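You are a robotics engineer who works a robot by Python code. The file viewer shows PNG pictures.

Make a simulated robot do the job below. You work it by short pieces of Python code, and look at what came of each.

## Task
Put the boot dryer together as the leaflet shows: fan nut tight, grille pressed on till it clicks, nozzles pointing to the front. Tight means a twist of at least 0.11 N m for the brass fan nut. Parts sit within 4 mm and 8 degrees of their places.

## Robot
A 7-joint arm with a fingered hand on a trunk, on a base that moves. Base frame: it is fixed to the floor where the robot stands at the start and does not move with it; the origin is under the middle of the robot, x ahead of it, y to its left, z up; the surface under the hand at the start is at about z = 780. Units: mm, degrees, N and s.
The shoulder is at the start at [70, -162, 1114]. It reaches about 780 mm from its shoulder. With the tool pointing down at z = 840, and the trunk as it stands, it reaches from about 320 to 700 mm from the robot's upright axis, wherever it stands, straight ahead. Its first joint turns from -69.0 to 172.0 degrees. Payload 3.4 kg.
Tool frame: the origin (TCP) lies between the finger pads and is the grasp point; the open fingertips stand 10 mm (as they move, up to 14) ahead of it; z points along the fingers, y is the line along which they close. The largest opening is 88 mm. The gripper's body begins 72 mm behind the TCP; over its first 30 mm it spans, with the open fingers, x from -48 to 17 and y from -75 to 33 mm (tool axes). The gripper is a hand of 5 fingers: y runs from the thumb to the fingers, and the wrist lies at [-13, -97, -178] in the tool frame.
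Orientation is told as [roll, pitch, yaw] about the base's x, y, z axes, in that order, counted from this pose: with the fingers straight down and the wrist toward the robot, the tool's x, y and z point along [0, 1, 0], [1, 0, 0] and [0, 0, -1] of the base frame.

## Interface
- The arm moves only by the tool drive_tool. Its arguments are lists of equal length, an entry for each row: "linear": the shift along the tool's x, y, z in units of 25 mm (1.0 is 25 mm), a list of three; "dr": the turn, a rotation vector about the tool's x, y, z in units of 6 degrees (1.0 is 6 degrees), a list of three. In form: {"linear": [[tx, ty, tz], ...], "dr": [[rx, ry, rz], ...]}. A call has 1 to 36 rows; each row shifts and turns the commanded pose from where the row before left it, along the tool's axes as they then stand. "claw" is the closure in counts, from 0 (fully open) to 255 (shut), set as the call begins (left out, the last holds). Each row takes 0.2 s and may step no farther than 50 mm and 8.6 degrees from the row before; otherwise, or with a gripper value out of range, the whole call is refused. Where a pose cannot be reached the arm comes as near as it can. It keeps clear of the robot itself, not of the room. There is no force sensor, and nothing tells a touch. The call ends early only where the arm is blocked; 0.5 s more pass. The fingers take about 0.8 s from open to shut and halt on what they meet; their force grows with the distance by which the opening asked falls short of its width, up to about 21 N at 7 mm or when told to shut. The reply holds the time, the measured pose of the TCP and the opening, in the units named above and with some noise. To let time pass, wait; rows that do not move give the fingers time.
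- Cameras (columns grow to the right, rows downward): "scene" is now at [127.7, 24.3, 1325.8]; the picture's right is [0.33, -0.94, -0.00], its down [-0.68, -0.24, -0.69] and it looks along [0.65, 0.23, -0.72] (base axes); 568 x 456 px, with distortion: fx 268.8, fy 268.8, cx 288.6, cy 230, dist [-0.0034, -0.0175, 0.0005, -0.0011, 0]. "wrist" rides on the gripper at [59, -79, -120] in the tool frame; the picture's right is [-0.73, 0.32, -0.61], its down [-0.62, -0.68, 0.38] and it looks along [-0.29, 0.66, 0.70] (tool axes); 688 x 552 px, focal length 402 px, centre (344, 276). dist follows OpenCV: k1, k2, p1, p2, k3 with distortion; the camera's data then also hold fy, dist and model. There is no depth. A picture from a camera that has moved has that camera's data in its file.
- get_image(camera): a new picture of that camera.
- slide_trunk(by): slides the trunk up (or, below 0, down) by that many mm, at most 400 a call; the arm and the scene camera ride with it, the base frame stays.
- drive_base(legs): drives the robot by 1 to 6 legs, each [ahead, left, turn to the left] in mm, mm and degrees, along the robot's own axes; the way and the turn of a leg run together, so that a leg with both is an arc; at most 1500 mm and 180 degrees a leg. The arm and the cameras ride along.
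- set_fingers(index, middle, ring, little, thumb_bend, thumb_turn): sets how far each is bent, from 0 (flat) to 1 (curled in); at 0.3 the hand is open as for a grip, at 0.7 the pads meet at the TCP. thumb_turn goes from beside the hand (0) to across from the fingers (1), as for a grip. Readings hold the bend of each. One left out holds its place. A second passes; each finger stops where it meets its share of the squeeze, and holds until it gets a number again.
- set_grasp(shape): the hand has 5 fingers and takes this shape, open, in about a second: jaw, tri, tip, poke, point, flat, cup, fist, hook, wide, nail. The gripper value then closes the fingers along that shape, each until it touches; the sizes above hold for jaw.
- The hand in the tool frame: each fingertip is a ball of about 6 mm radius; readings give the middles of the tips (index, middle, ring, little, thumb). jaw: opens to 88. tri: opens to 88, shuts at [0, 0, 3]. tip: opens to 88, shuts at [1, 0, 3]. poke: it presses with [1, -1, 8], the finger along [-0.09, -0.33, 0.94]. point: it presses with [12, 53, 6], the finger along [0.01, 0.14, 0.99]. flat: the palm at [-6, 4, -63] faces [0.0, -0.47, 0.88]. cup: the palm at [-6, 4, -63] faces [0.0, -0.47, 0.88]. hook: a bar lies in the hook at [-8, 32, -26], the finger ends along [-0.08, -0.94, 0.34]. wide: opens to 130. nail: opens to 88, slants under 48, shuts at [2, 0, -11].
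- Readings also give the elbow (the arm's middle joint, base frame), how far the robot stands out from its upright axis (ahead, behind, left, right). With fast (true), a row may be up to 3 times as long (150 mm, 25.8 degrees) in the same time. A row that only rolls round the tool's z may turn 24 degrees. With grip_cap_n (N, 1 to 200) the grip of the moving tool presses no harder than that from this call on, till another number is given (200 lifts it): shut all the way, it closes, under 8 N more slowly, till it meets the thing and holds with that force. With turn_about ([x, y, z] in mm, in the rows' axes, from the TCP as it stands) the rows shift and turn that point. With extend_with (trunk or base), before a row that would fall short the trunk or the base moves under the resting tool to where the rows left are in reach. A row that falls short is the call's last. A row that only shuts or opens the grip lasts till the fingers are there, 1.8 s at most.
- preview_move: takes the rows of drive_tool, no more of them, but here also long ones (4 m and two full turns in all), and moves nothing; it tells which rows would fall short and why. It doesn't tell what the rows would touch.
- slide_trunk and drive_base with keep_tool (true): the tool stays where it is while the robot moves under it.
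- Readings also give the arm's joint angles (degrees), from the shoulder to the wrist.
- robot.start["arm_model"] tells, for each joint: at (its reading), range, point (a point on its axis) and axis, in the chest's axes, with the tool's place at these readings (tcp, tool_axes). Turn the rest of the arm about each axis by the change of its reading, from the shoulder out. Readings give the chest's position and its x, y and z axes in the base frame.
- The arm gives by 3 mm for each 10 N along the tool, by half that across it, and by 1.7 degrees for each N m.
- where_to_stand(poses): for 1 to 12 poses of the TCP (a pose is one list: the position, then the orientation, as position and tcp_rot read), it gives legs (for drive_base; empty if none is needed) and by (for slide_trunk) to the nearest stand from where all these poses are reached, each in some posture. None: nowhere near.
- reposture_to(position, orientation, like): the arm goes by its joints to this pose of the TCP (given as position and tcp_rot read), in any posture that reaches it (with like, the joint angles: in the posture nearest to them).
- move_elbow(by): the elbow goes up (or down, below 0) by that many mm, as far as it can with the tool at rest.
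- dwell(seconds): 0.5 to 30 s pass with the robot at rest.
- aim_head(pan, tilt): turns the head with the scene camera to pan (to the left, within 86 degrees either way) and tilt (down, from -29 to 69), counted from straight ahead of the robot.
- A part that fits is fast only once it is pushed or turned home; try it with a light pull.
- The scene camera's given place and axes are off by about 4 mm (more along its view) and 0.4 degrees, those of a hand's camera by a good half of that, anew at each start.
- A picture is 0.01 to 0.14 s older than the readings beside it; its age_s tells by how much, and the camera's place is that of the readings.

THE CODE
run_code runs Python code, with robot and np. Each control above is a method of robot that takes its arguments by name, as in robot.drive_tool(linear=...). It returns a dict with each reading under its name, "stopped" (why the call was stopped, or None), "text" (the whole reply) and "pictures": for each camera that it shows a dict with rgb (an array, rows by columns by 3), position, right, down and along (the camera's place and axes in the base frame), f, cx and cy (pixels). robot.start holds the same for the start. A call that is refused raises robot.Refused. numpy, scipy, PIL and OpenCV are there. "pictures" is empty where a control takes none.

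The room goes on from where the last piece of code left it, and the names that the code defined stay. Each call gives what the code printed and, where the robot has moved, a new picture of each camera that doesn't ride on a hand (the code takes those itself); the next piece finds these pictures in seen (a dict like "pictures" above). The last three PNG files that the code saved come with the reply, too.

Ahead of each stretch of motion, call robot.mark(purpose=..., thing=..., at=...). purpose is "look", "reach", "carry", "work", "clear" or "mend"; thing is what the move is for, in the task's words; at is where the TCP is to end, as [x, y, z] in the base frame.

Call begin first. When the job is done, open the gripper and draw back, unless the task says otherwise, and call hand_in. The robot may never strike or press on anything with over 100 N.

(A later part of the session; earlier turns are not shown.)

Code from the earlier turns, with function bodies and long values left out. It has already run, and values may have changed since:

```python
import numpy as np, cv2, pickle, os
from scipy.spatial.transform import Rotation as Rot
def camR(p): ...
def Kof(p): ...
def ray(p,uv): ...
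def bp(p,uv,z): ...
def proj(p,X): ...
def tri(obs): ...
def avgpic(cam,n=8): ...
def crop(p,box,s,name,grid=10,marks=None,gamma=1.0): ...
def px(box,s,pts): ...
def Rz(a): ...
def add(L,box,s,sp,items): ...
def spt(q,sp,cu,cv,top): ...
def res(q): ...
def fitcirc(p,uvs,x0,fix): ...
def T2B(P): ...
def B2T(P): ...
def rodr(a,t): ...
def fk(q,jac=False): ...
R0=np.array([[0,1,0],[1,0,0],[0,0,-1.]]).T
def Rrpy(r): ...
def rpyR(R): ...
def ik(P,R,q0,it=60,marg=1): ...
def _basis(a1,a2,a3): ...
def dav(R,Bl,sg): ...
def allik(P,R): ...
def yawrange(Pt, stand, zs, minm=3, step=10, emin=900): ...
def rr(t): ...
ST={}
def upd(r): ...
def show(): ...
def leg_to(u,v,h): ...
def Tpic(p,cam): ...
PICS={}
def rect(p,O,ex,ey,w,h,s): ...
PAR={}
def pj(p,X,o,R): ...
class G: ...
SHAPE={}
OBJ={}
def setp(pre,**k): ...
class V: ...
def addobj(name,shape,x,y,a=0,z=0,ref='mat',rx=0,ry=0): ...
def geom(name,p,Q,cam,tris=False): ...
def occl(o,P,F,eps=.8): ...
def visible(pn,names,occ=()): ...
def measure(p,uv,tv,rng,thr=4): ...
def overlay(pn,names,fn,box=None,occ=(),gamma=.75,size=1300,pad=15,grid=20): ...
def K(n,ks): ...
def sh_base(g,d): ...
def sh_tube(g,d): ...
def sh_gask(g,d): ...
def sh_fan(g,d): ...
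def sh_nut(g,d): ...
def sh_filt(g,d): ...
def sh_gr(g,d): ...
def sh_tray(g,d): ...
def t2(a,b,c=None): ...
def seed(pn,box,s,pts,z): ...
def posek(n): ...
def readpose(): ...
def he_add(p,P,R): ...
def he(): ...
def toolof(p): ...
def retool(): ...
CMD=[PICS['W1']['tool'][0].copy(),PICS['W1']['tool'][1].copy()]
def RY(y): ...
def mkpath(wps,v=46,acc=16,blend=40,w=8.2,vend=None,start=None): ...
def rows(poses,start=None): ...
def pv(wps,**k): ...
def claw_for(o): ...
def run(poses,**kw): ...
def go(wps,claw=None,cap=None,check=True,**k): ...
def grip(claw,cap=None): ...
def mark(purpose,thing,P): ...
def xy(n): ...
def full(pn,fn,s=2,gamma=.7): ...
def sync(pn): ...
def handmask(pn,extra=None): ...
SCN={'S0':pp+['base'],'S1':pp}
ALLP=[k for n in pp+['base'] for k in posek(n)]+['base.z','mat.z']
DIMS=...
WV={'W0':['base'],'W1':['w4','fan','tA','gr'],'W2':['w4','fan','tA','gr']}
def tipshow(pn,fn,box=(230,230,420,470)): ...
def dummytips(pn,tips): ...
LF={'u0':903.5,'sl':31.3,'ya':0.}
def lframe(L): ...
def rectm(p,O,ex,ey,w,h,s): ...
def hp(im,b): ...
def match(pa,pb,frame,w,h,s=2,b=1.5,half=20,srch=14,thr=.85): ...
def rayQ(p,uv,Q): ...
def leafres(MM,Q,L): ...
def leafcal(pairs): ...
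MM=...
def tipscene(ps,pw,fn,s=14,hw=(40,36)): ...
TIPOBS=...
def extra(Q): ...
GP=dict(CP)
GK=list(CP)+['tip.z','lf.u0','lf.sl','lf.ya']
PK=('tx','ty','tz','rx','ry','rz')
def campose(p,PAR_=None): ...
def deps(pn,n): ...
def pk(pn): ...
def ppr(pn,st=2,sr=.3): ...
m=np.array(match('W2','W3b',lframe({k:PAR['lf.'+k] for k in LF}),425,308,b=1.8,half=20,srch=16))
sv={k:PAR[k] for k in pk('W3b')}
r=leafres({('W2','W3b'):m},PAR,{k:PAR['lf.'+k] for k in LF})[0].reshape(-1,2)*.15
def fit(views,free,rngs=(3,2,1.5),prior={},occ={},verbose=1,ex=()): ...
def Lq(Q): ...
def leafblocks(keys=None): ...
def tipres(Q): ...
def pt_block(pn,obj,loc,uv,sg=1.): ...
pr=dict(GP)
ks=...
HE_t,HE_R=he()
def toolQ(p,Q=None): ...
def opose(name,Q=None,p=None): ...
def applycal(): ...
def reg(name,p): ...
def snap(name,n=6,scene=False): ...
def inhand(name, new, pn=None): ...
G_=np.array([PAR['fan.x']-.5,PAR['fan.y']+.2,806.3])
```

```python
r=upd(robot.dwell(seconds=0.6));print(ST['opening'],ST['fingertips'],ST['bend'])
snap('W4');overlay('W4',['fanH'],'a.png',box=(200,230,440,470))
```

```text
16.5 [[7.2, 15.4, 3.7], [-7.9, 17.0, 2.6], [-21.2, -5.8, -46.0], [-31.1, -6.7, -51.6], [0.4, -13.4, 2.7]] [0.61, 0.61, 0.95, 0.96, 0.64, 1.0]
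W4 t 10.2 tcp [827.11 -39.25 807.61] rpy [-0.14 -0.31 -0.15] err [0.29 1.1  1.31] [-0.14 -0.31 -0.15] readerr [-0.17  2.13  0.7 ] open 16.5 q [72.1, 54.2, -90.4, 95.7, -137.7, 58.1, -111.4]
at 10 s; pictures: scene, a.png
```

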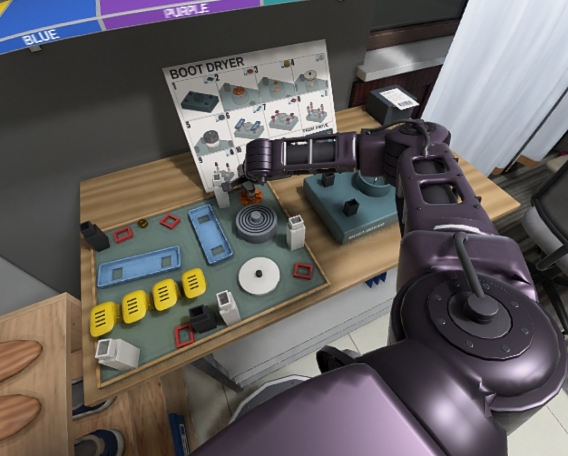

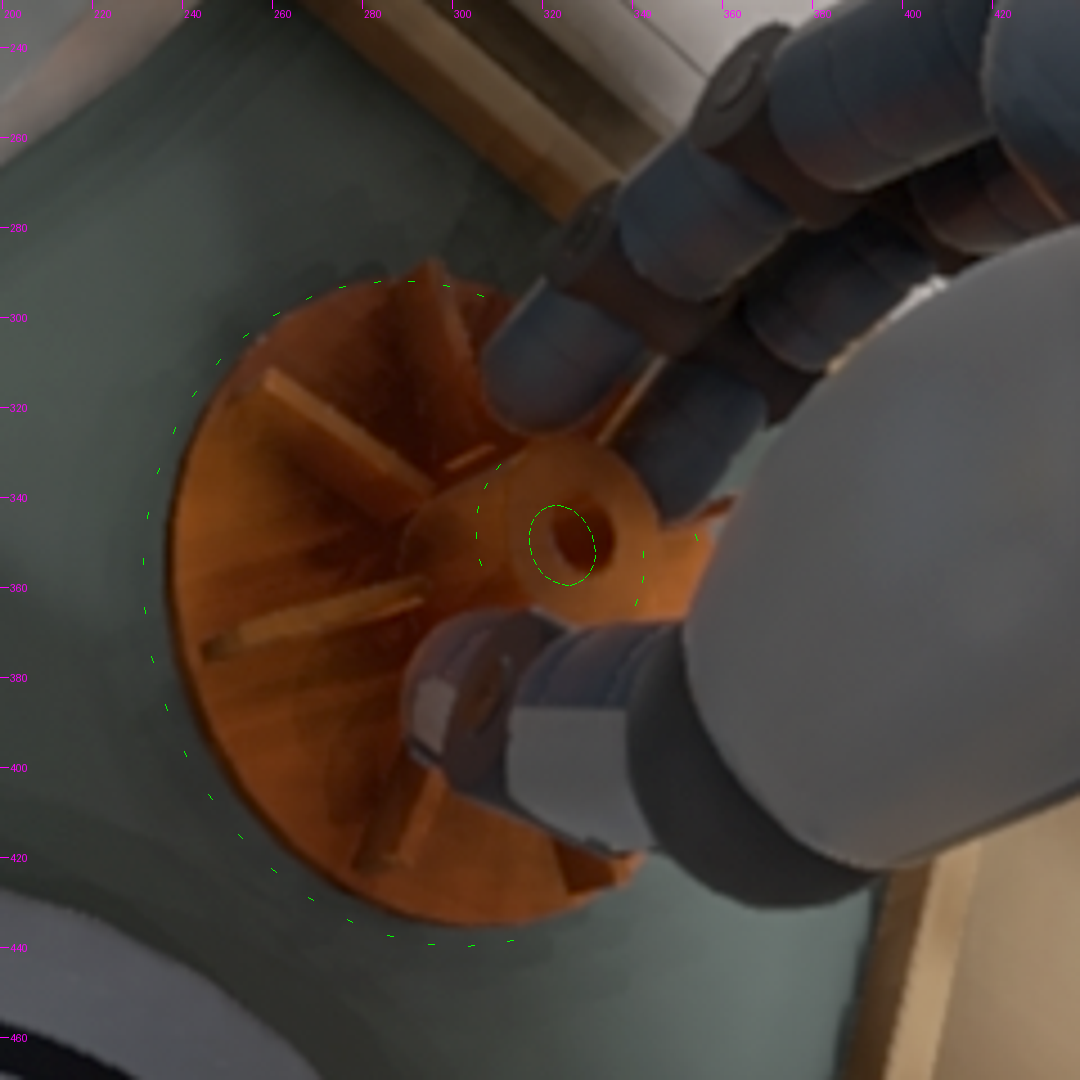

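```python
fit({'W4':['w4','gr','tA']},pk('W4'),rngs=(4,3,2,1.5),prior=ppr('W4',1.5,.2))
print(PICS['W4']['tool'][0],CMD[0])
setp('fanH',x=2.4,y=-1.5,z=PAR['mat.z']-PICS['W4']['tool'][0][2])
fit({'W4':['fanH']},K('fanH','x y z rx ry'),rngs=(4,3,2,1.5),prior={'fanH.z':(PAR['fanH.z'],.3),'fanH.rx':(0,1),'fanH.ry':(0,1)})
def over(name,target,yaw):
    # TCP place that puts the held part's origin at target
    return np.array(target)-Rz(yaw)@np.array([PAR[name+'.x'],PAR[name+'.y'],PAR[name+'.z']])
WC=xy('base');yw=-20
Tg=over('fanH',WC+[0,0,44],yw)
mark('carry','fan',over('fanH',WC,yw))
wp=[(CMD[0]+[0,0,105],0),(Tg+[0,0,18],yw),(Tg,yw)]
pv(wp);go(wp)
snap('W5',scene=True);print(ST['fingertips'])
overlay('W5',['fanH','base'],'a.png',box=(0,0,688,552),size=1400)
```

```text
[W4] tx=-0.46 ty=0.53 tz=-0.14 rx=-0.01 ry=-0.02 rz=0.01
W4/w4 n69 0.17 | W4/gr n14 0.14 | W4/tA n10 0.13
[826.7  -38.72 807.5 ] [826.82 -40.35 806.3 ]
 [fanH] x=3.50 y=-2.13 z=-21.23 rx=0.37(0.6) ry=0.22(0.5)
W4/fanH n46 0.12
13 rows: every row is in reach
fingertips at the last pose, as now bent (base frame): [[763.0, -146.0, 897.0], [762.0, -160.0, 897.0], [738.0, -171.0, 945.0], [736.0, -181.0, 951.0], [734.0, -150.0, 896.0]]
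W5 t 14.1 tcp [ 690.09 -317.69  900.21] rpy [ -0.29  -0.42 -20.26] err [-2.57  4.75  0.27] [-0.42 -0.29 -0.26] readerr [-0.81  3.63 -1.34] open 11.5 q [79.0, 102.8, -88.0, 111.7, -120.2, 54.7, -128.2]
[[6.9, 9.8, 2.2], [-8.1, 16.1, 3.2], [-21.7, -3.0, -55.2], [-31.2, -5.6, -60.4], [-0.4, -6.6, 1.1]]
at 14 s; pictures: scene, a.png
```

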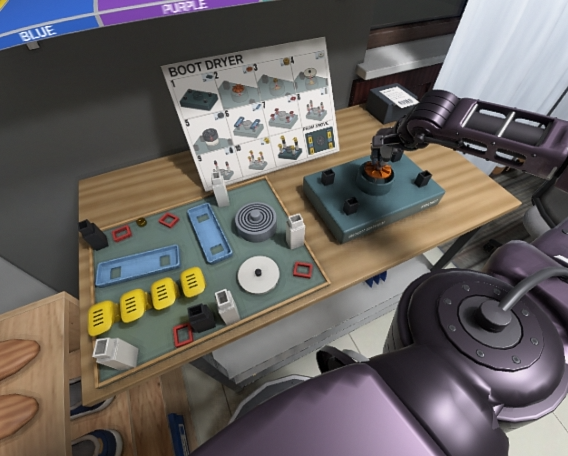

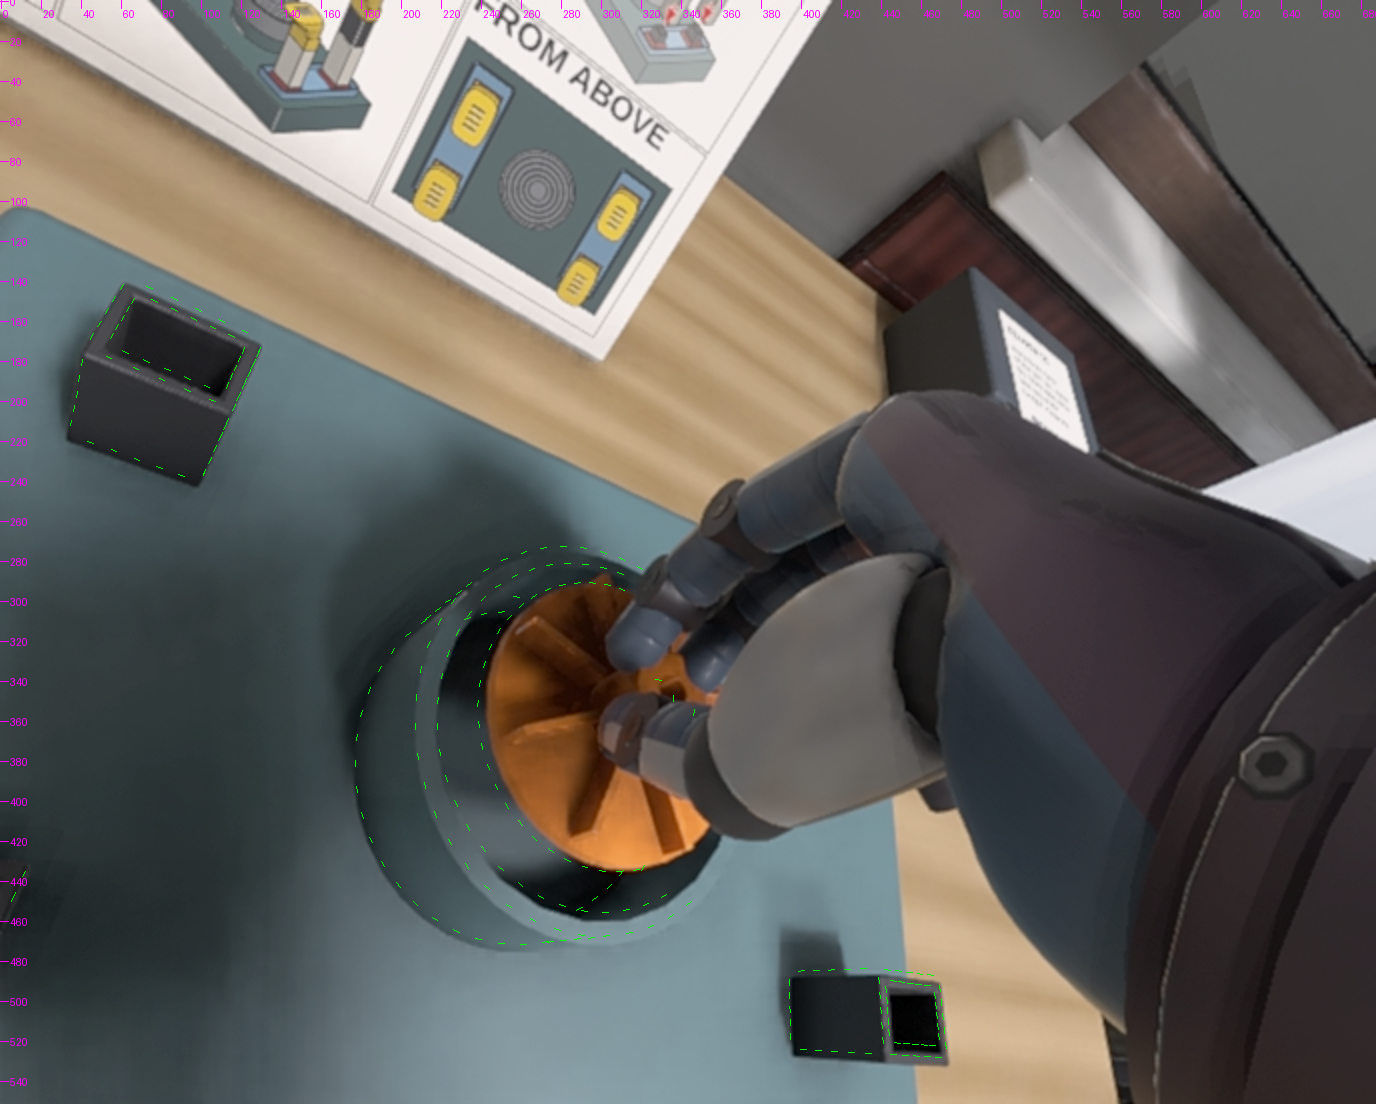

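```python
crop(PICS['W5'],(225,265,385,450),7,'a.png',gamma=.6)
crop(PICS['W5s'],(345,135,410,205),14,'b.png',gamma=.7,grid=5)
fit({'W5':['base']},pk('W5'),rngs=(5,3,2,1.5),prior=ppr('W5',1.5,.2),occ={'W5':['fanH']})
print(PICS['W5']['tool'][0],CMD[0],PICS['W5']['tool'][0]-CMD[0])
fit({'W5':['fanH']},K('fanH','x y z rx ry'),rngs=(5,3,2,1.5),prior={'fanH.z':(-21,3),'fanH.rx':(0,10),'fanH.ry':(0,10)})
overlay('W5',['fanH','base'],'c.png',box=(165,255,385,485))
print(ST['bend'],ST['robot x, y, heading'],B2T(ST['chest position']),ST['chest axes'])
```

```text
[W5] tx=1.51(0.3) ty=0.29 tz=-0.46 rx=-0.06 ry=-0.08 rz=-0.02
W5/base n188 0.26
[ 691.74 -317.54  899.92] [ 692.66 -322.44  899.94] [-0.92  4.91 -0.02]
 [fanH] x=4.19(0.3) y=-3.34 z=-20.54(0.8) rx=-0.19(1.1) ry=1.66(0.6)
W5/fanH n27 0.17
[0.68, 0.61, 1.0, 1.0, 0.68, 1.0] [196.2, 149.7, 24.7] [ 223.81   97.59 1110.4 ] [[0.9095, 0.4158, 0.0002], [-0.4158, 0.9095, 0.0026], [0.0009, -0.0025, 1.0]]
at 14 s; pictures: a.png, b.png, c.png
```

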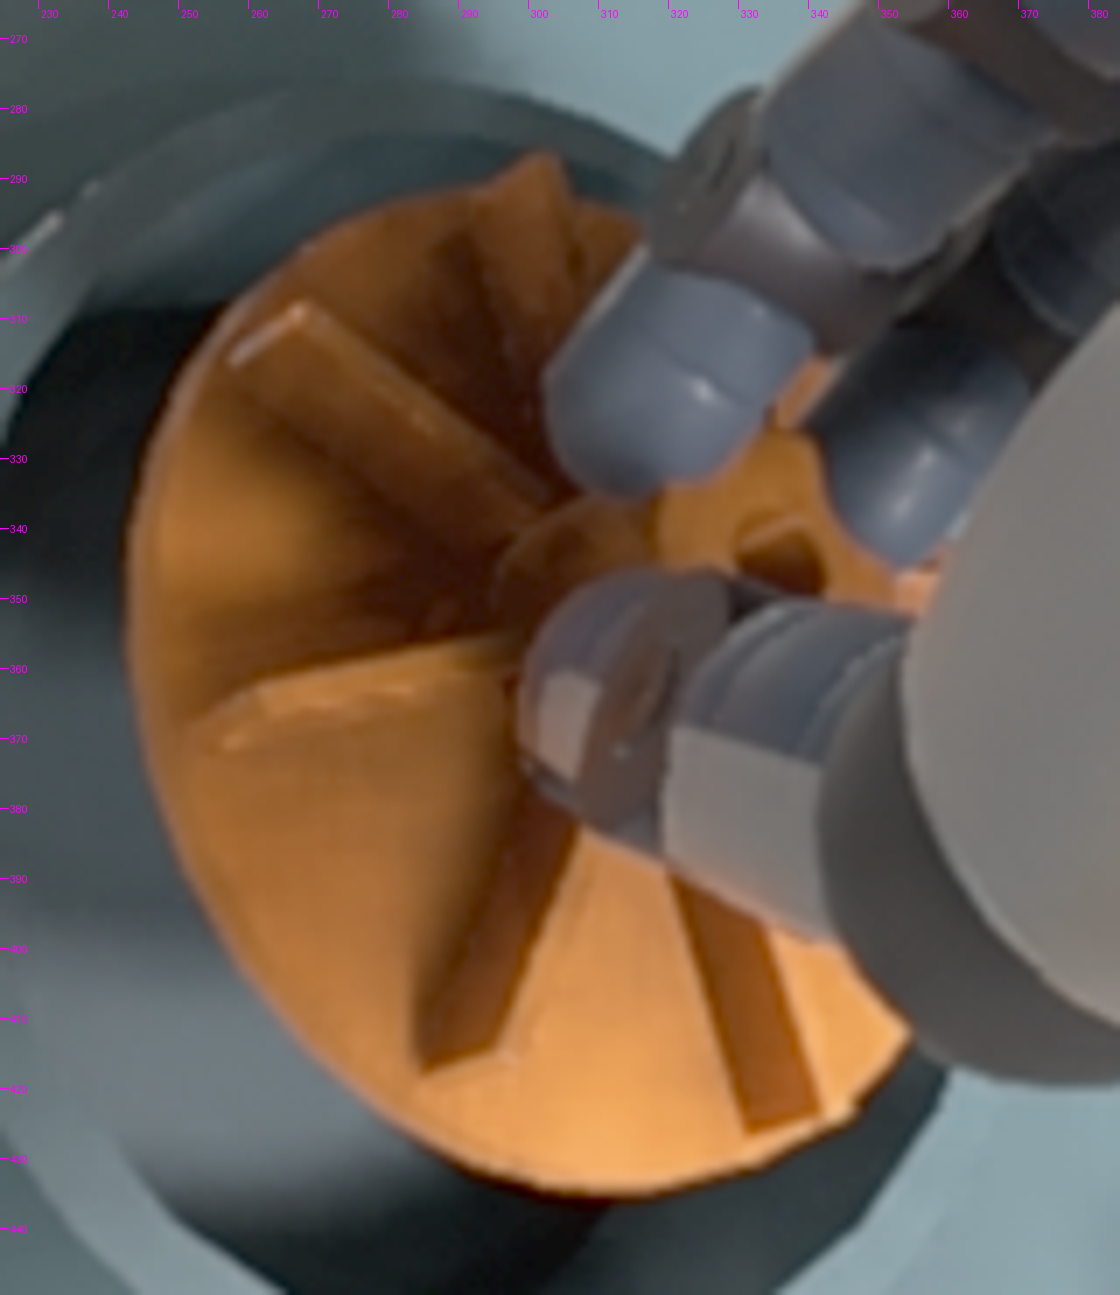

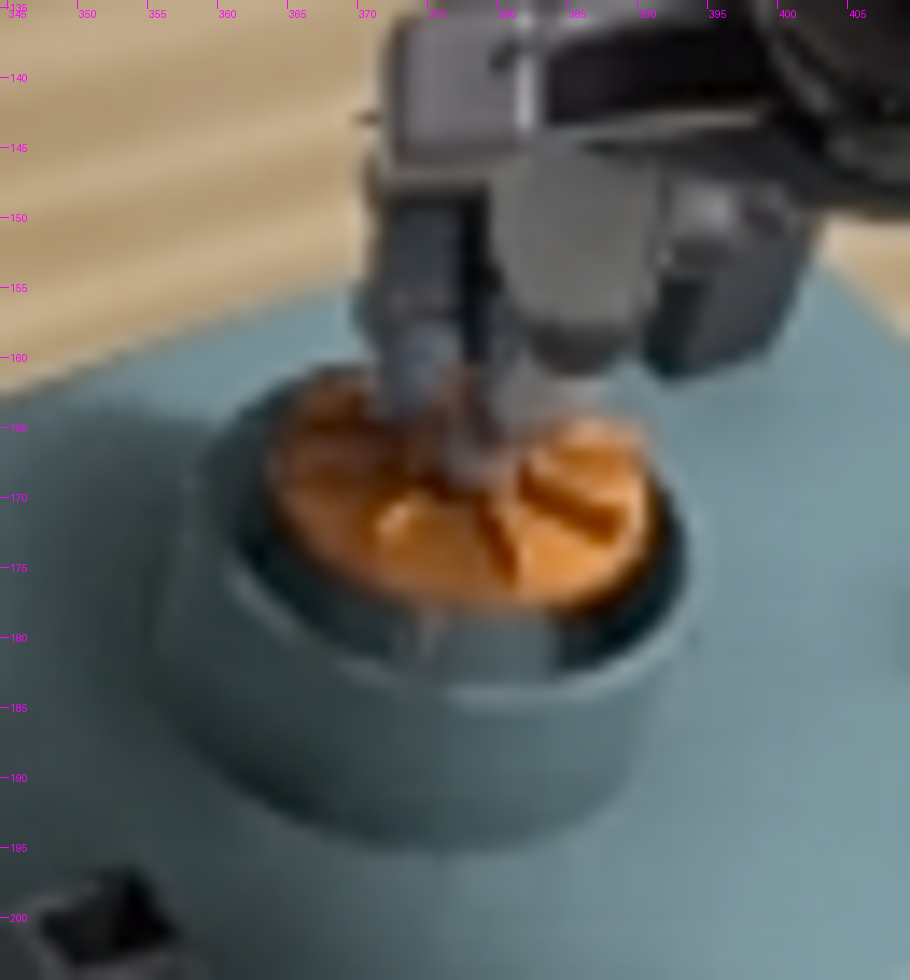

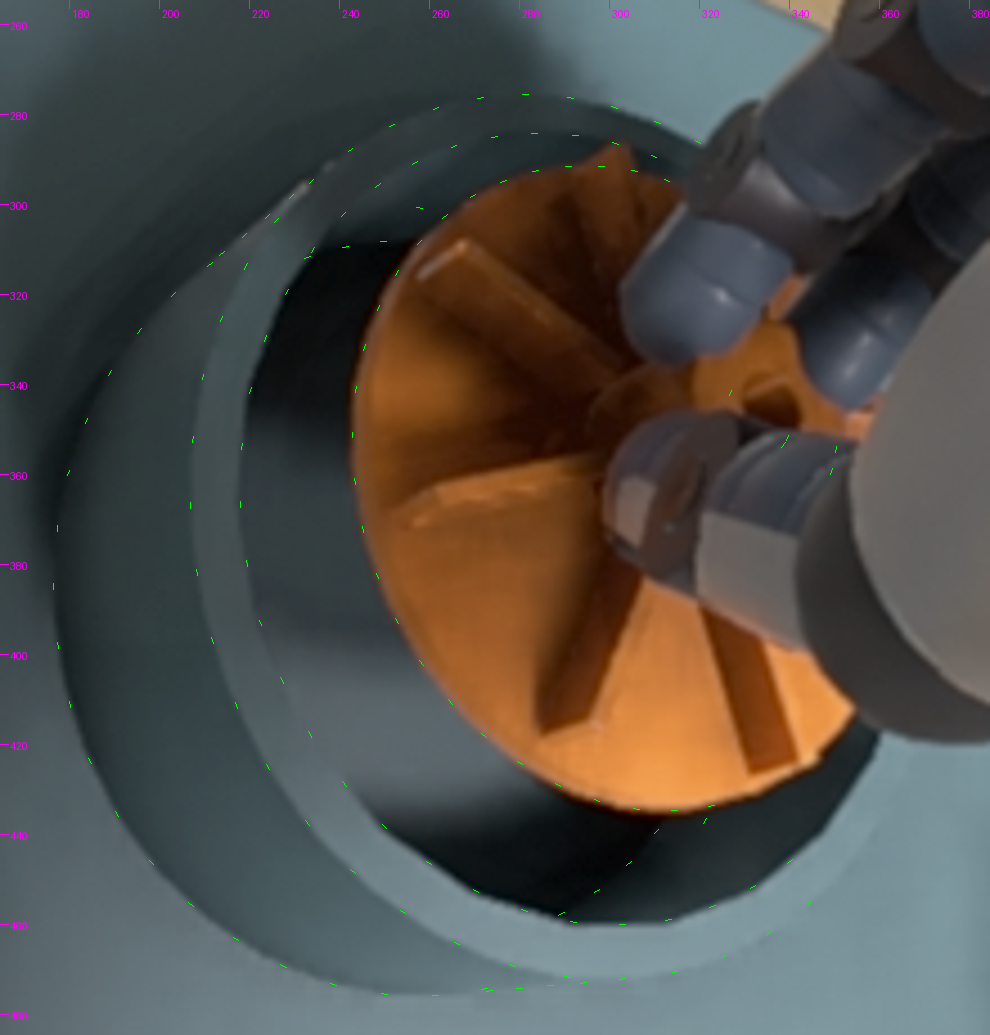

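```python
def sh_fan(g,d):
    g.cyl(d.r,0,d.t,n=72,sil=0,bot=True);g.cyl(d.rh,d.t,d.h,ri=d.ri,n=24,bot=False,sil=0)
SHAPE['F']=sh_fan
fit({'W2':['fan'],'W3b':['fan'],'W1':['fan']},K('F','r t h')+K('fan','x y z'),rngs=(2,1.5,1.5))
fit({'W5':['fanH']},K('fanH','x y z rx ry'),rngs=(3,2,1.5),prior={'fanH.z':(-21,2),'fanH.rx':(0,5),'fanH.ry':(0,5)},ex=[pt_block('W5','fanH',[0,0,PAR['F.h']],(336,346),.7)])
overlay('W5',['fanH'],'c.png',box=(225,265,385,450))
def rel(pn,held,target):
    R,t=opose(held,None,PICS[pn]);return np.array(target)-t
d=rel('W5','fanH',xy('base')+[0,0,29]);print('move',d)
```

```text
[F] r=30.97 t=2.31 h=19.27 [fan] x=827.39 y=-40.56 z=-0.44
W2/fan n139 0.13 | W3b/fan n104 0.14 | W1/fan n158 0.19
 [fanH] x=4.45 y=-3.55 z=-18.44(0.8) rx=-3.15(0.9) ry=-2.34(0.9)
W5/fanH n58 0.43
move [  0.42  -3.08 -17.83]
at 14 s; pictures: c.png
```

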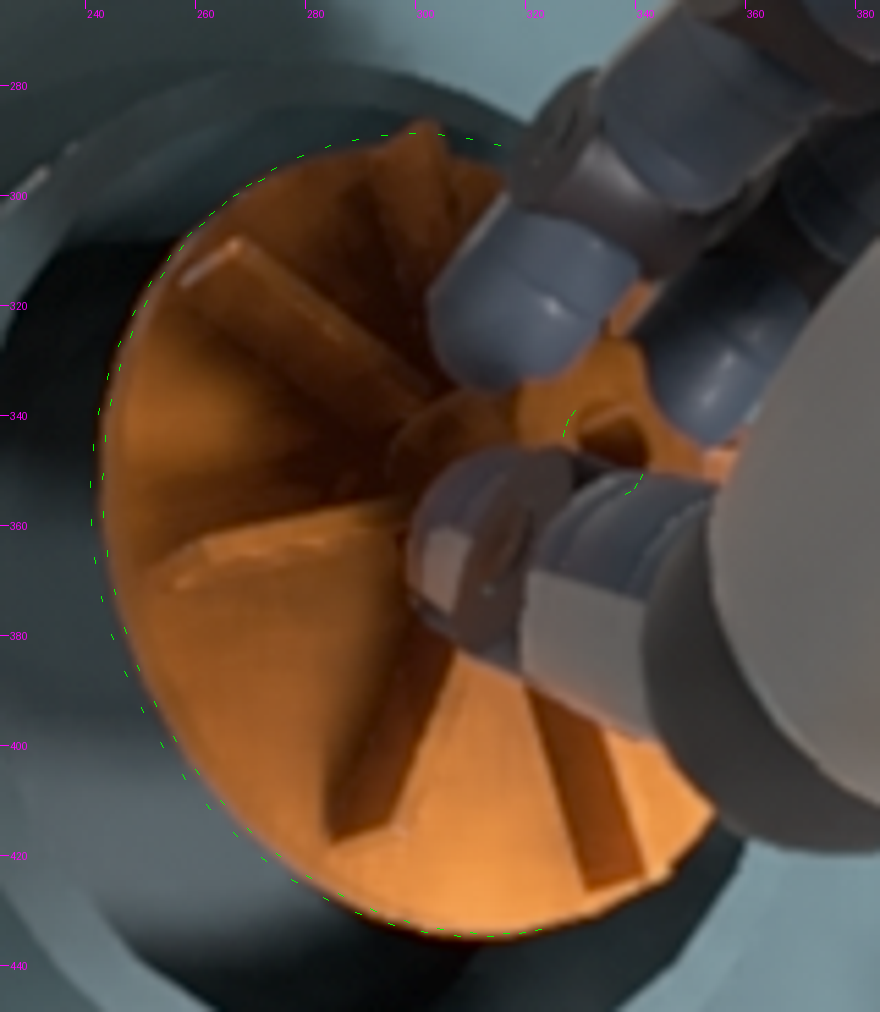

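```python
def silcirc(g,r,z0,z1,n=48,c=(0,0)):
    a=np.arange(n)*2*np.pi/n;U=np.c_[np.cos(a),np.sin(a)];f=U@(g.cam[:2]-c)-r
    z=z1+(z0-z1)/(1+np.exp(-np.clip(f/2,-30,30)))
    g.P.append(np.c_[c[0]+r*U[:,0],c[1]+r*U[:,1],z]);g.T.append(np.c_[-U[:,1],U[:,0],0*a])
G.silcirc=silcirc
def sh_fan(g,d):
    g.cyl(d.r,0,d.t,sil=0,bot=False,top=False);g.silcirc(d.r,0,d.t,72);g.cyl(d.rh,d.t,d.h,ri=d.ri,n=24,bot=False,sil=0)
SHAPE['F']=sh_fan
def unmask(pn,poly):
    m=PICS[pn]['mask'].astype(np.uint8);cv2.fillPoly(m,[np.array(poly,np.int32)],0);PICS[pn]['mask']=m>0
def addmask(pn,poly):
    m=PICS[pn]['mask'].astype(np.uint8);cv2.fillPoly(m,[np.array(poly,np.int32)],1);PICS[pn]['mask']=m>0
addmask('W5',[(315,320),(360,320),(360,380),(315,380)]);addmask('W5',[(292,280),(310,280),(310,298),(292,298)])
setp('fanH',x=4.2,y=-3.3,z=-20,rx=0,ry=0)
fit({'W5':['fanH']},K('fanH','x y z rx ry'),rngs=(4,3,2,1.5),prior={'fanH.z':(-21,2),'fanH.rx':(0,5),'fanH.ry':(0,5)},ex=[pt_block('W5','fanH',[0,0,PAR['F.h']],(336,346),.7)])
overlay('W5',['fanH'],'c.png',box=(225,265,385,450))
d=rel('W5','fanH',xy('base')+[0,0,29]);print('move',d)
go([(CMD[0]+d,None)],acc=8,vend=5)
snap('W6');print(ST['fingertips'])
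fit({'W6':['base']},pk('W6'),rngs=(5,3,2,1.5),prior=ppr('W6',1.5,.2),occ={'W6':['fanH']})
print(rel('W6','fanH',xy('base')+[0,0,29]))
overlay('W6',['fanH','base'],'a.png',box=(165,240,400,485))
```

```text
[fanH] x=4.52 y=-3.61 z=-20.73(0.6) rx=1.17(0.9) ry=4.00(0.7)
W5/fanH n35 0.09
move [  0.36  -2.98 -15.54]
W6 t 15.1 tcp [ 692.02 -322.53  883.89] rpy [ -0.31  -0.39 -20.2 ] err [-1.    2.89 -0.51] [-0.42 -0.26 -0.2 ] readerr [-0.72  3.31 -1.2 ] open 10.9 q [77.6, 102.2, -90.1, 110.4, -122.0, 51.5, -126.9]
[[7.0, 8.8, 2.0], [-8.1, 16.1, 3.2], [-21.7, -3.0, -55.2], [-31.2, -5.6, -60.4], [-0.4, -6.6, 1.1]]
 [W6] tx=0.81(0.3) ty=1.61 tz=0.05 rx=-0.06 ry=-0.07 rz=-0.10
W6/base n200 0.29
[-0.71  0.62  0.29]
at 15 s; pictures: scene, c.png, a.png
```

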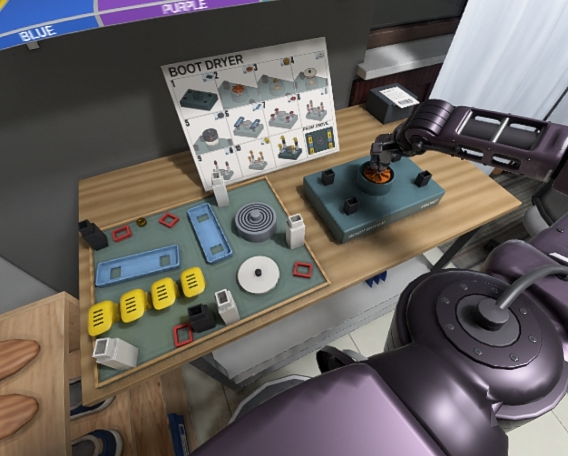

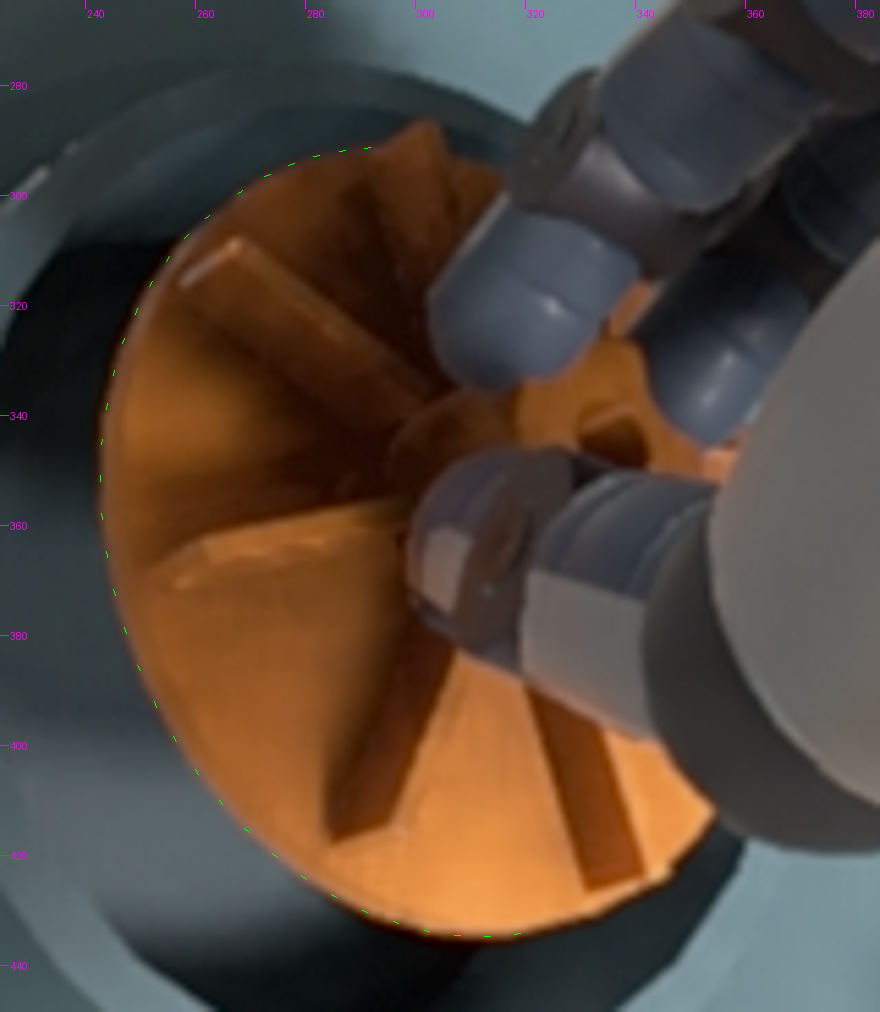

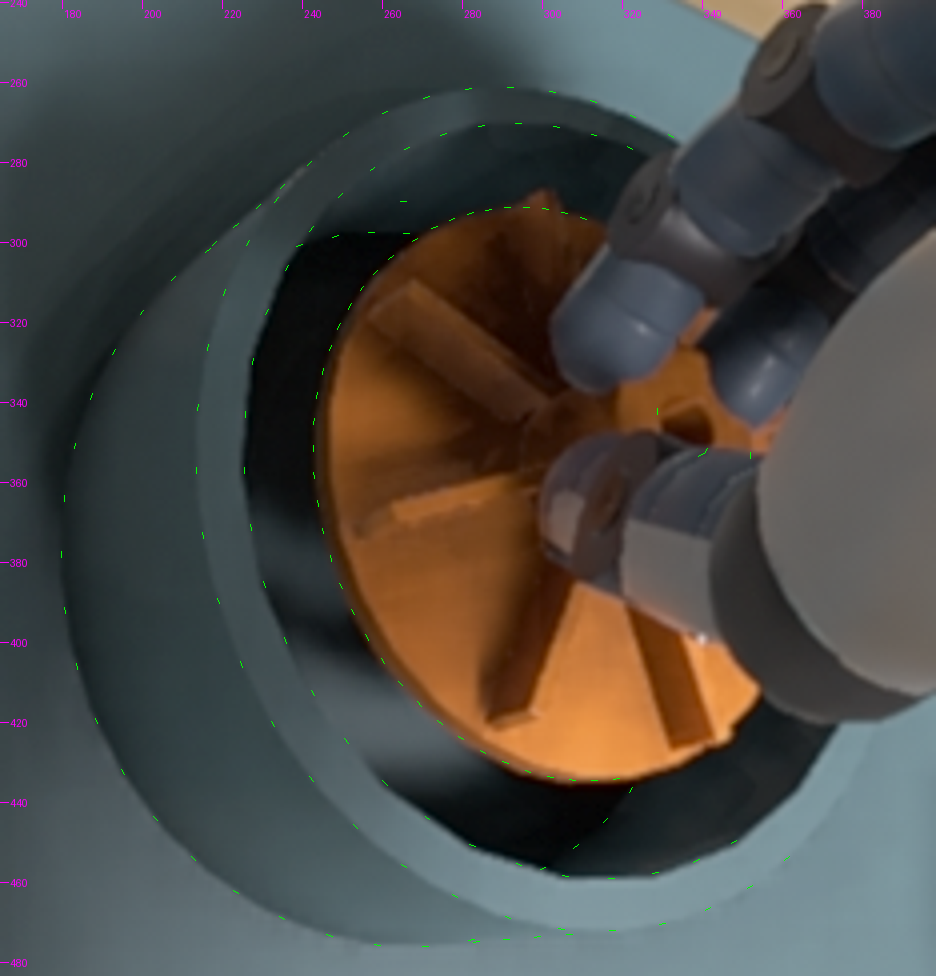

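```python
pr={};ks=[]
for pn in('W0','W5','W6'):pr.update(ppr(pn,1.2,.15));ks+=pk(pn)
fit({'W0':['base'],'W5':['base'],'W6':['base']},ks+K('B','du dv h hw ro ri su sv t')+K('base','x y z a'),rngs=(2,1.5,1.5),prior={**pr,'base.z':(834.7,1)},occ={'W5':['fanH'],'W6':['fanH']})
addmask('W6',[(315,320),(360,320),(360,380),(315,380)]);addmask('W6',[(292,280),(310,280),(310,298),(292,298)])
fit({'W6':['fanH']},K('fanH','x y z rx ry'),rngs=(3,2,1.5),prior={'fanH.z':(-21,1.5),'fanH.rx':(0,5),'fanH.ry':(0,5)},ex=[pt_block('W6','fanH',[0,0,PAR['F.h']],(336.3,346.8),.7)])
d=rel('W6','fanH',xy('base')+[0,0,29]);print('move',d)
d[2]=0
go([(CMD[0]+d+[0,0,-1],None),(CMD[0]+d+[0,0,-14],None)],acc=3,v=5,blend=1)
snap('W7');print(ST['fingertips'])
fit({'W7':['base']},pk('W7'),rngs=(5,3,2,1.5),prior=ppr('W7',1.5,.2),occ={'W7':['fanH']})
print(rel('W7','fanH',xy('base')),PICS['W7']['tool'][0]-CMD[0],PICS['W6']['tool'][0]-PICS['W6']['cmd'][0])
overlay('W7',['fanH','base'],'a.png',box=(165,230,410,485))
```

```text
[W0] tx=-0.47(0.9) ty=-0.12(0.8) tz=-0.03(0.9) rx=0.01 ry=0.03 rz=-0.01 [W5] tx=0.68(0.8) ty=-0.60(0.7) tz=-0.48(0.6) rx=-0.03 ry=-0.03 rz=0.03 [W6] tx=-0.21(0.8) ty=0.73(0.7) tz=0.07(0.6) rx=-0.02 ry=-0.07 rz=-0.02 [B] du=51.78 dv=104.62(0.4) h=32.79 hw=35.25 ro=43.81 ri=39.45 su=19.51 sv=25.51 t=2.77 [base] x=694.23(0.9) y=-326.21(0.8) z=835.01(0.9) a=0.02
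W0/base n371 0.18 | W5/base n186 0.18 | W6/base n199 0.18
 [fanH] x=4.63 y=-3.92 z=-20.91(0.6) rx=1.56(0.8) ry=3.00(0.6)
W6/fanH n34 0.13
move [-0.8   1.09  0.8 ]
W7 t 16.4 tcp [ 690.92 -322.04  870.85] rpy [ -0.33  -0.41 -20.22] err [-1.29  2.29  0.45] [-0.45 -0.28 -0.23] readerr [-2.11  2.95  0.1 ] open 11.1 q [76.4, 102.0, -91.8, 110.3, -124.0, 49.2, -124.9]
[[7.3, 9.7, 2.0], [-8.4, 15.7, 2.6], [-21.7, -3.0, -55.2], [-31.2, -5.6, -60.4], [-0.4, -6.6, 1.1]]
 [W7] tx=-0.77 ty=0.76 tz=0.31 rx=-0.02 ry=-0.08 rz=0.04
W7/base n190 0.20
[  0.72   0.52 -15.42] [-1.83  3.05  0.87] [-1.1   3.56 -0.34]
at 16 s; pictures: scene, a.png
```

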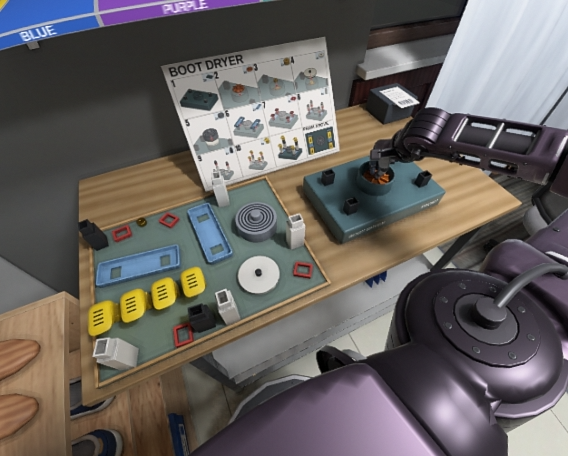

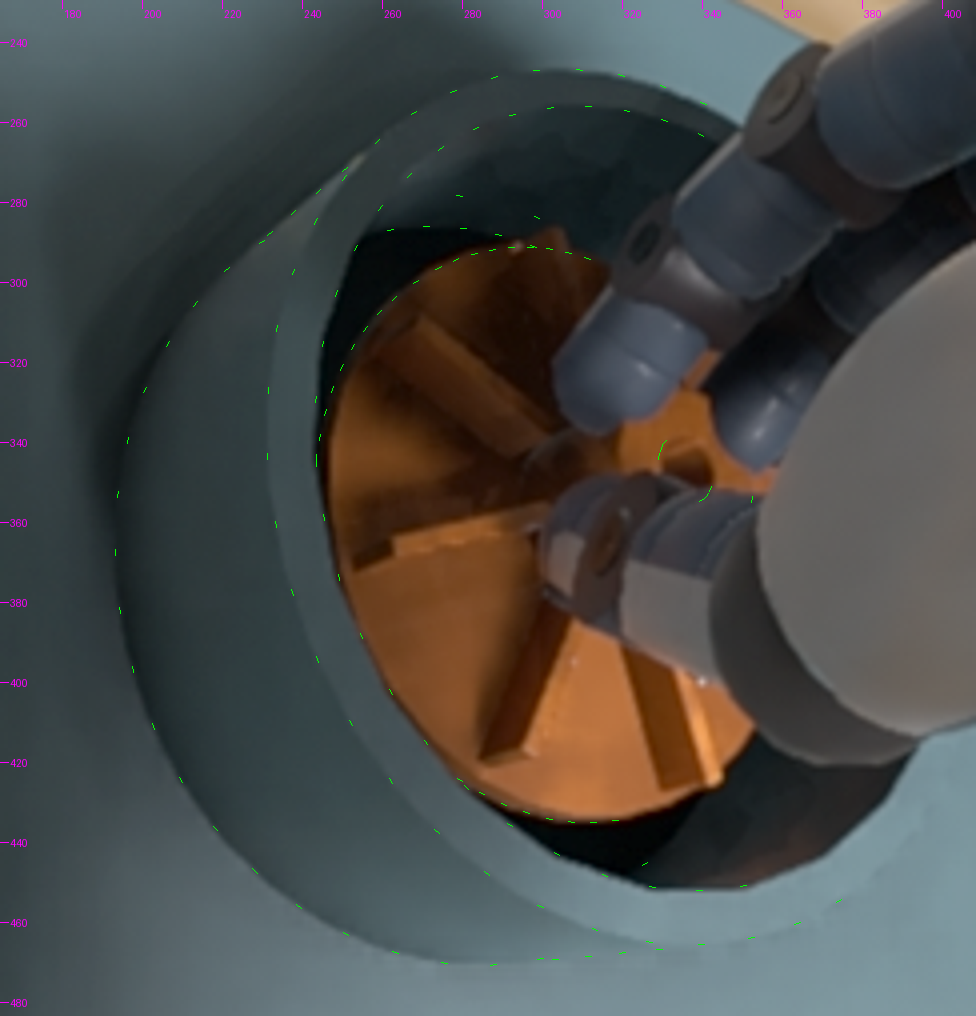

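```python
mark('work','fan',CMD[0]+[0,0,-17])
go([(CMD[0]+[.7,.5,-18.5],None)],acc=4,v=6,vend=3)
snap('W8');print(ST['fingertips'])
fit({'W8':['base']},pk('W8'),rngs=(5,3,2,1.5),prior=ppr('W8',1.5,.2),occ={'W8':['fanH']})
print(rel('W8','fanH',xy('base')),PICS['W8']['tool'][0]-CMD[0])
overlay('W8',['fanH','base'],'a.png',box=(185,210,430,485))
```

```text
W8 t 17.7 tcp [ 692.59 -320.24  855.28] rpy [ -0.11  -0.53 -20.3 ] err [-0.33  3.59  3.38] [-0.28 -0.46 -0.3 ] readerr [-0.98  3.66  3.1 ] open 12.0 q [75.0, 100.7, -93.8, 109.1, -126.6, 46.5, -122.1]
[[6.1, 8.6, 2.6], [-9.1, 15.0, 1.5], [-21.7, -3.0, -55.2], [-31.2, -5.6, -60.4], [-1.0, -7.4, 0.2]]
 [W8] tx=-0.77 ty=-0.37 tz=0.09 rx=-0.01 ry=-0.01 rz=0.03
W8/base n171 0.24
[-0.82 -0.22  0.46] [-1.03  3.22  3.5 ]
at 18 s; pictures: scene, a.png
```

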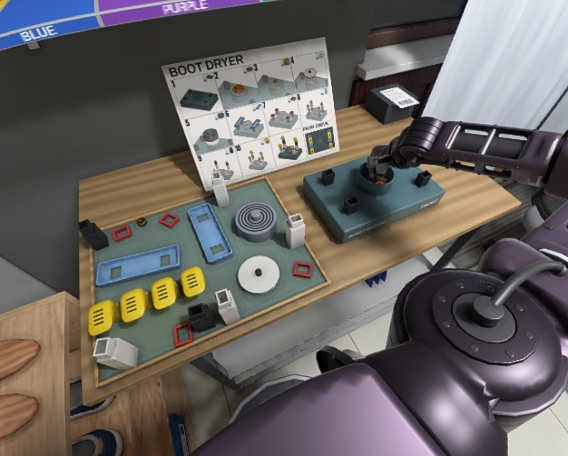

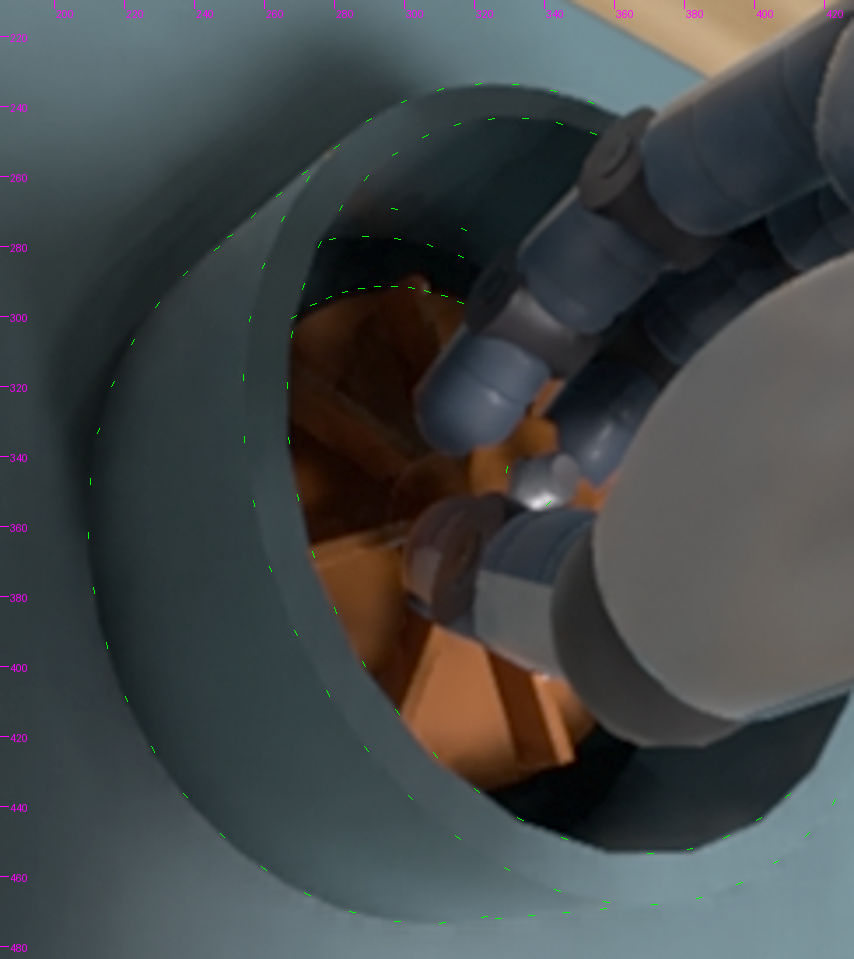

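```python
mark('clear','fan',CMD[0]+[0,0,60])
grip(claw_for(30));print(ST['opening'],ST['fingertips'])
snap('W9')
fit({'W9':['base']},pk('W9'),rngs=(4,3,2,1.5),prior=ppr('W9',1.5,.2))
addobj('fanS','F',0,0,0,0,ref='base')
fit({'W9':['fanS']},K('fanS','x y z'),rngs=(3,2,1.5),occ={'W9':['base']})
overlay('W9',['fanS','base'],'a.png',box=(235,250,400,460))
fit({'S0':['nut','g1','g2','g3','g4'],'S1':['nut','g1','g2','g3','g4']},K('nut','x y')+[k for n in('g1','g2','g3','g4') for k in posek(n)],rngs=(1.5,1.5,1),occ={'S0':['k1'],'S1':['k1']})
OFF=PICS['W9']['tool'][0]-CMD[0];print(OFF)
yw=25
Pn=xy('nut')+[0,0,10]
wp=[(CMD[0]+[0,0,75],None),(Pn+[-10,-25,130],yw),(Pn+[0,0,42],yw)]
pv(wp,blend=45)
```

```text
30.7 [[6.6, 23.4, 2.6], [-7.3, 18.9, 2.7], [-21.9, -6.0, -47.2], [-30.8, -7.0, -51.8], [0.4, -19.4, 2.4]]
W9 t 19.2 tcp [ 691.87 -320.73  855.85] rpy [ -0.2   -0.44 -20.35] err [-1.04  3.09  3.95] [-0.34 -0.34 -0.36] readerr [-0.24  2.45  2.5 ] open 30.7 q [75.1, 100.7, -93.7, 108.9, -126.4, 46.6, -122.3]
 [W9] tx=-0.10 ty=-0.69 tz=0.03 rx=-0.02 ry=-0.12 rz=-0.00
W9/base n168 0.21
 [fanS] x=-0.82(0.3) y=0.54(0.3) z=1.16(0.5)
W9/fanS n40 0.23
 [nut] x=858.77(1.3) y=232.98(1.0) [g1] x=574.10(0.7) y=-68.33(0.7) a=-35.05(3.7) [g2] x=547.00(0.6) y=197.50(0.5) a=86.79(3.0) [g3] x=832.70(1.0) y=172.19(0.9) a=-54.01(4.5) [g4] x=839.76(1.0) y=279.55(0.6) a=7.10(4.4)
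S0/nut n45 0.41 | S0/g1 n64 0.48 | S0/g2 n70 0.39 | S0/g3 n59 0.27 | S0/g4 n50 0.29 | S1/nut n58 0.48 | S1/g1 n64 0.19 | S1/g2 n71 0.26 | S1/g3 n56 0.23 | S1/g4 n58 0.13
[-0.89  2.35  4.13]
19 rows: every row is in reach
fingertips at the last pose, as now bent (base frame): [[795.0, 447.0, 833.0], [802.0, 434.0, 833.0], [790.0, 407.0, 883.0], [796.0, 399.0, 888.0], [767.0, 415.0, 834.0]]
at 19 s; pictures: scene, a.png
```

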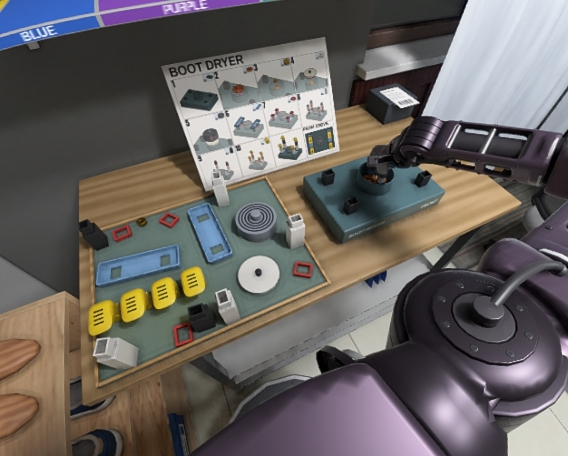

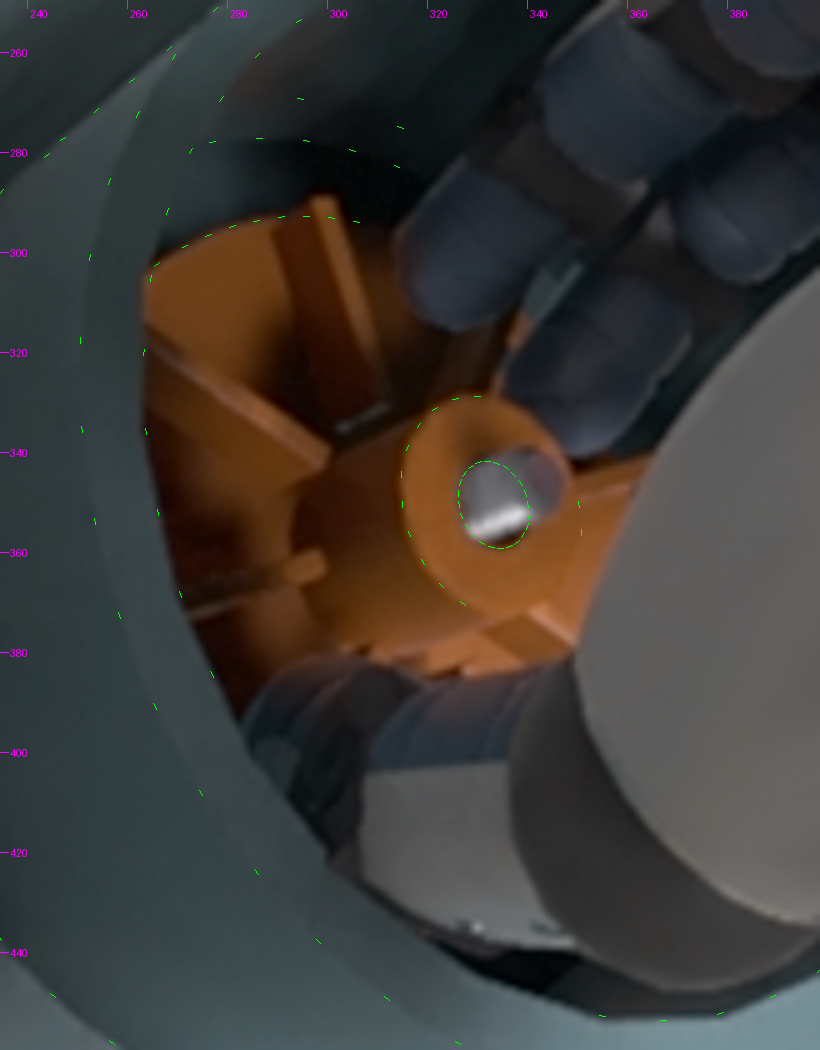

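```python
mark('reach','fan nut',Pn)
go(wp,blend=45)
snap('W10',scene=True);print(ST['fingertips'])
overlay('W10',['nut','g3','g4','k2','tB'],'a.png',box=(0,0,688,552),size=1400)
```

```text
W10 t 24.1 tcp [861.74 235.43 837.45] rpy [-0.16 -0.25 24.61] err [ 2.97  2.44 -0.76] [-0.04 -0.3  -0.39] readerr [ 2.    2.34 -1.71] open 29.9 q [78.1, 13.0, -89.1, 62.4, -125.8, 54.7, -133.8]
[[6.3, 20.8, 3.9], [-6.9, 20.9, 3.0], [-20.7, -5.6, -46.2], [-30.3, -6.8, -51.4], [-0.8, -21.6, 3.1]]
at 24 s; pictures: scene, a.png
```

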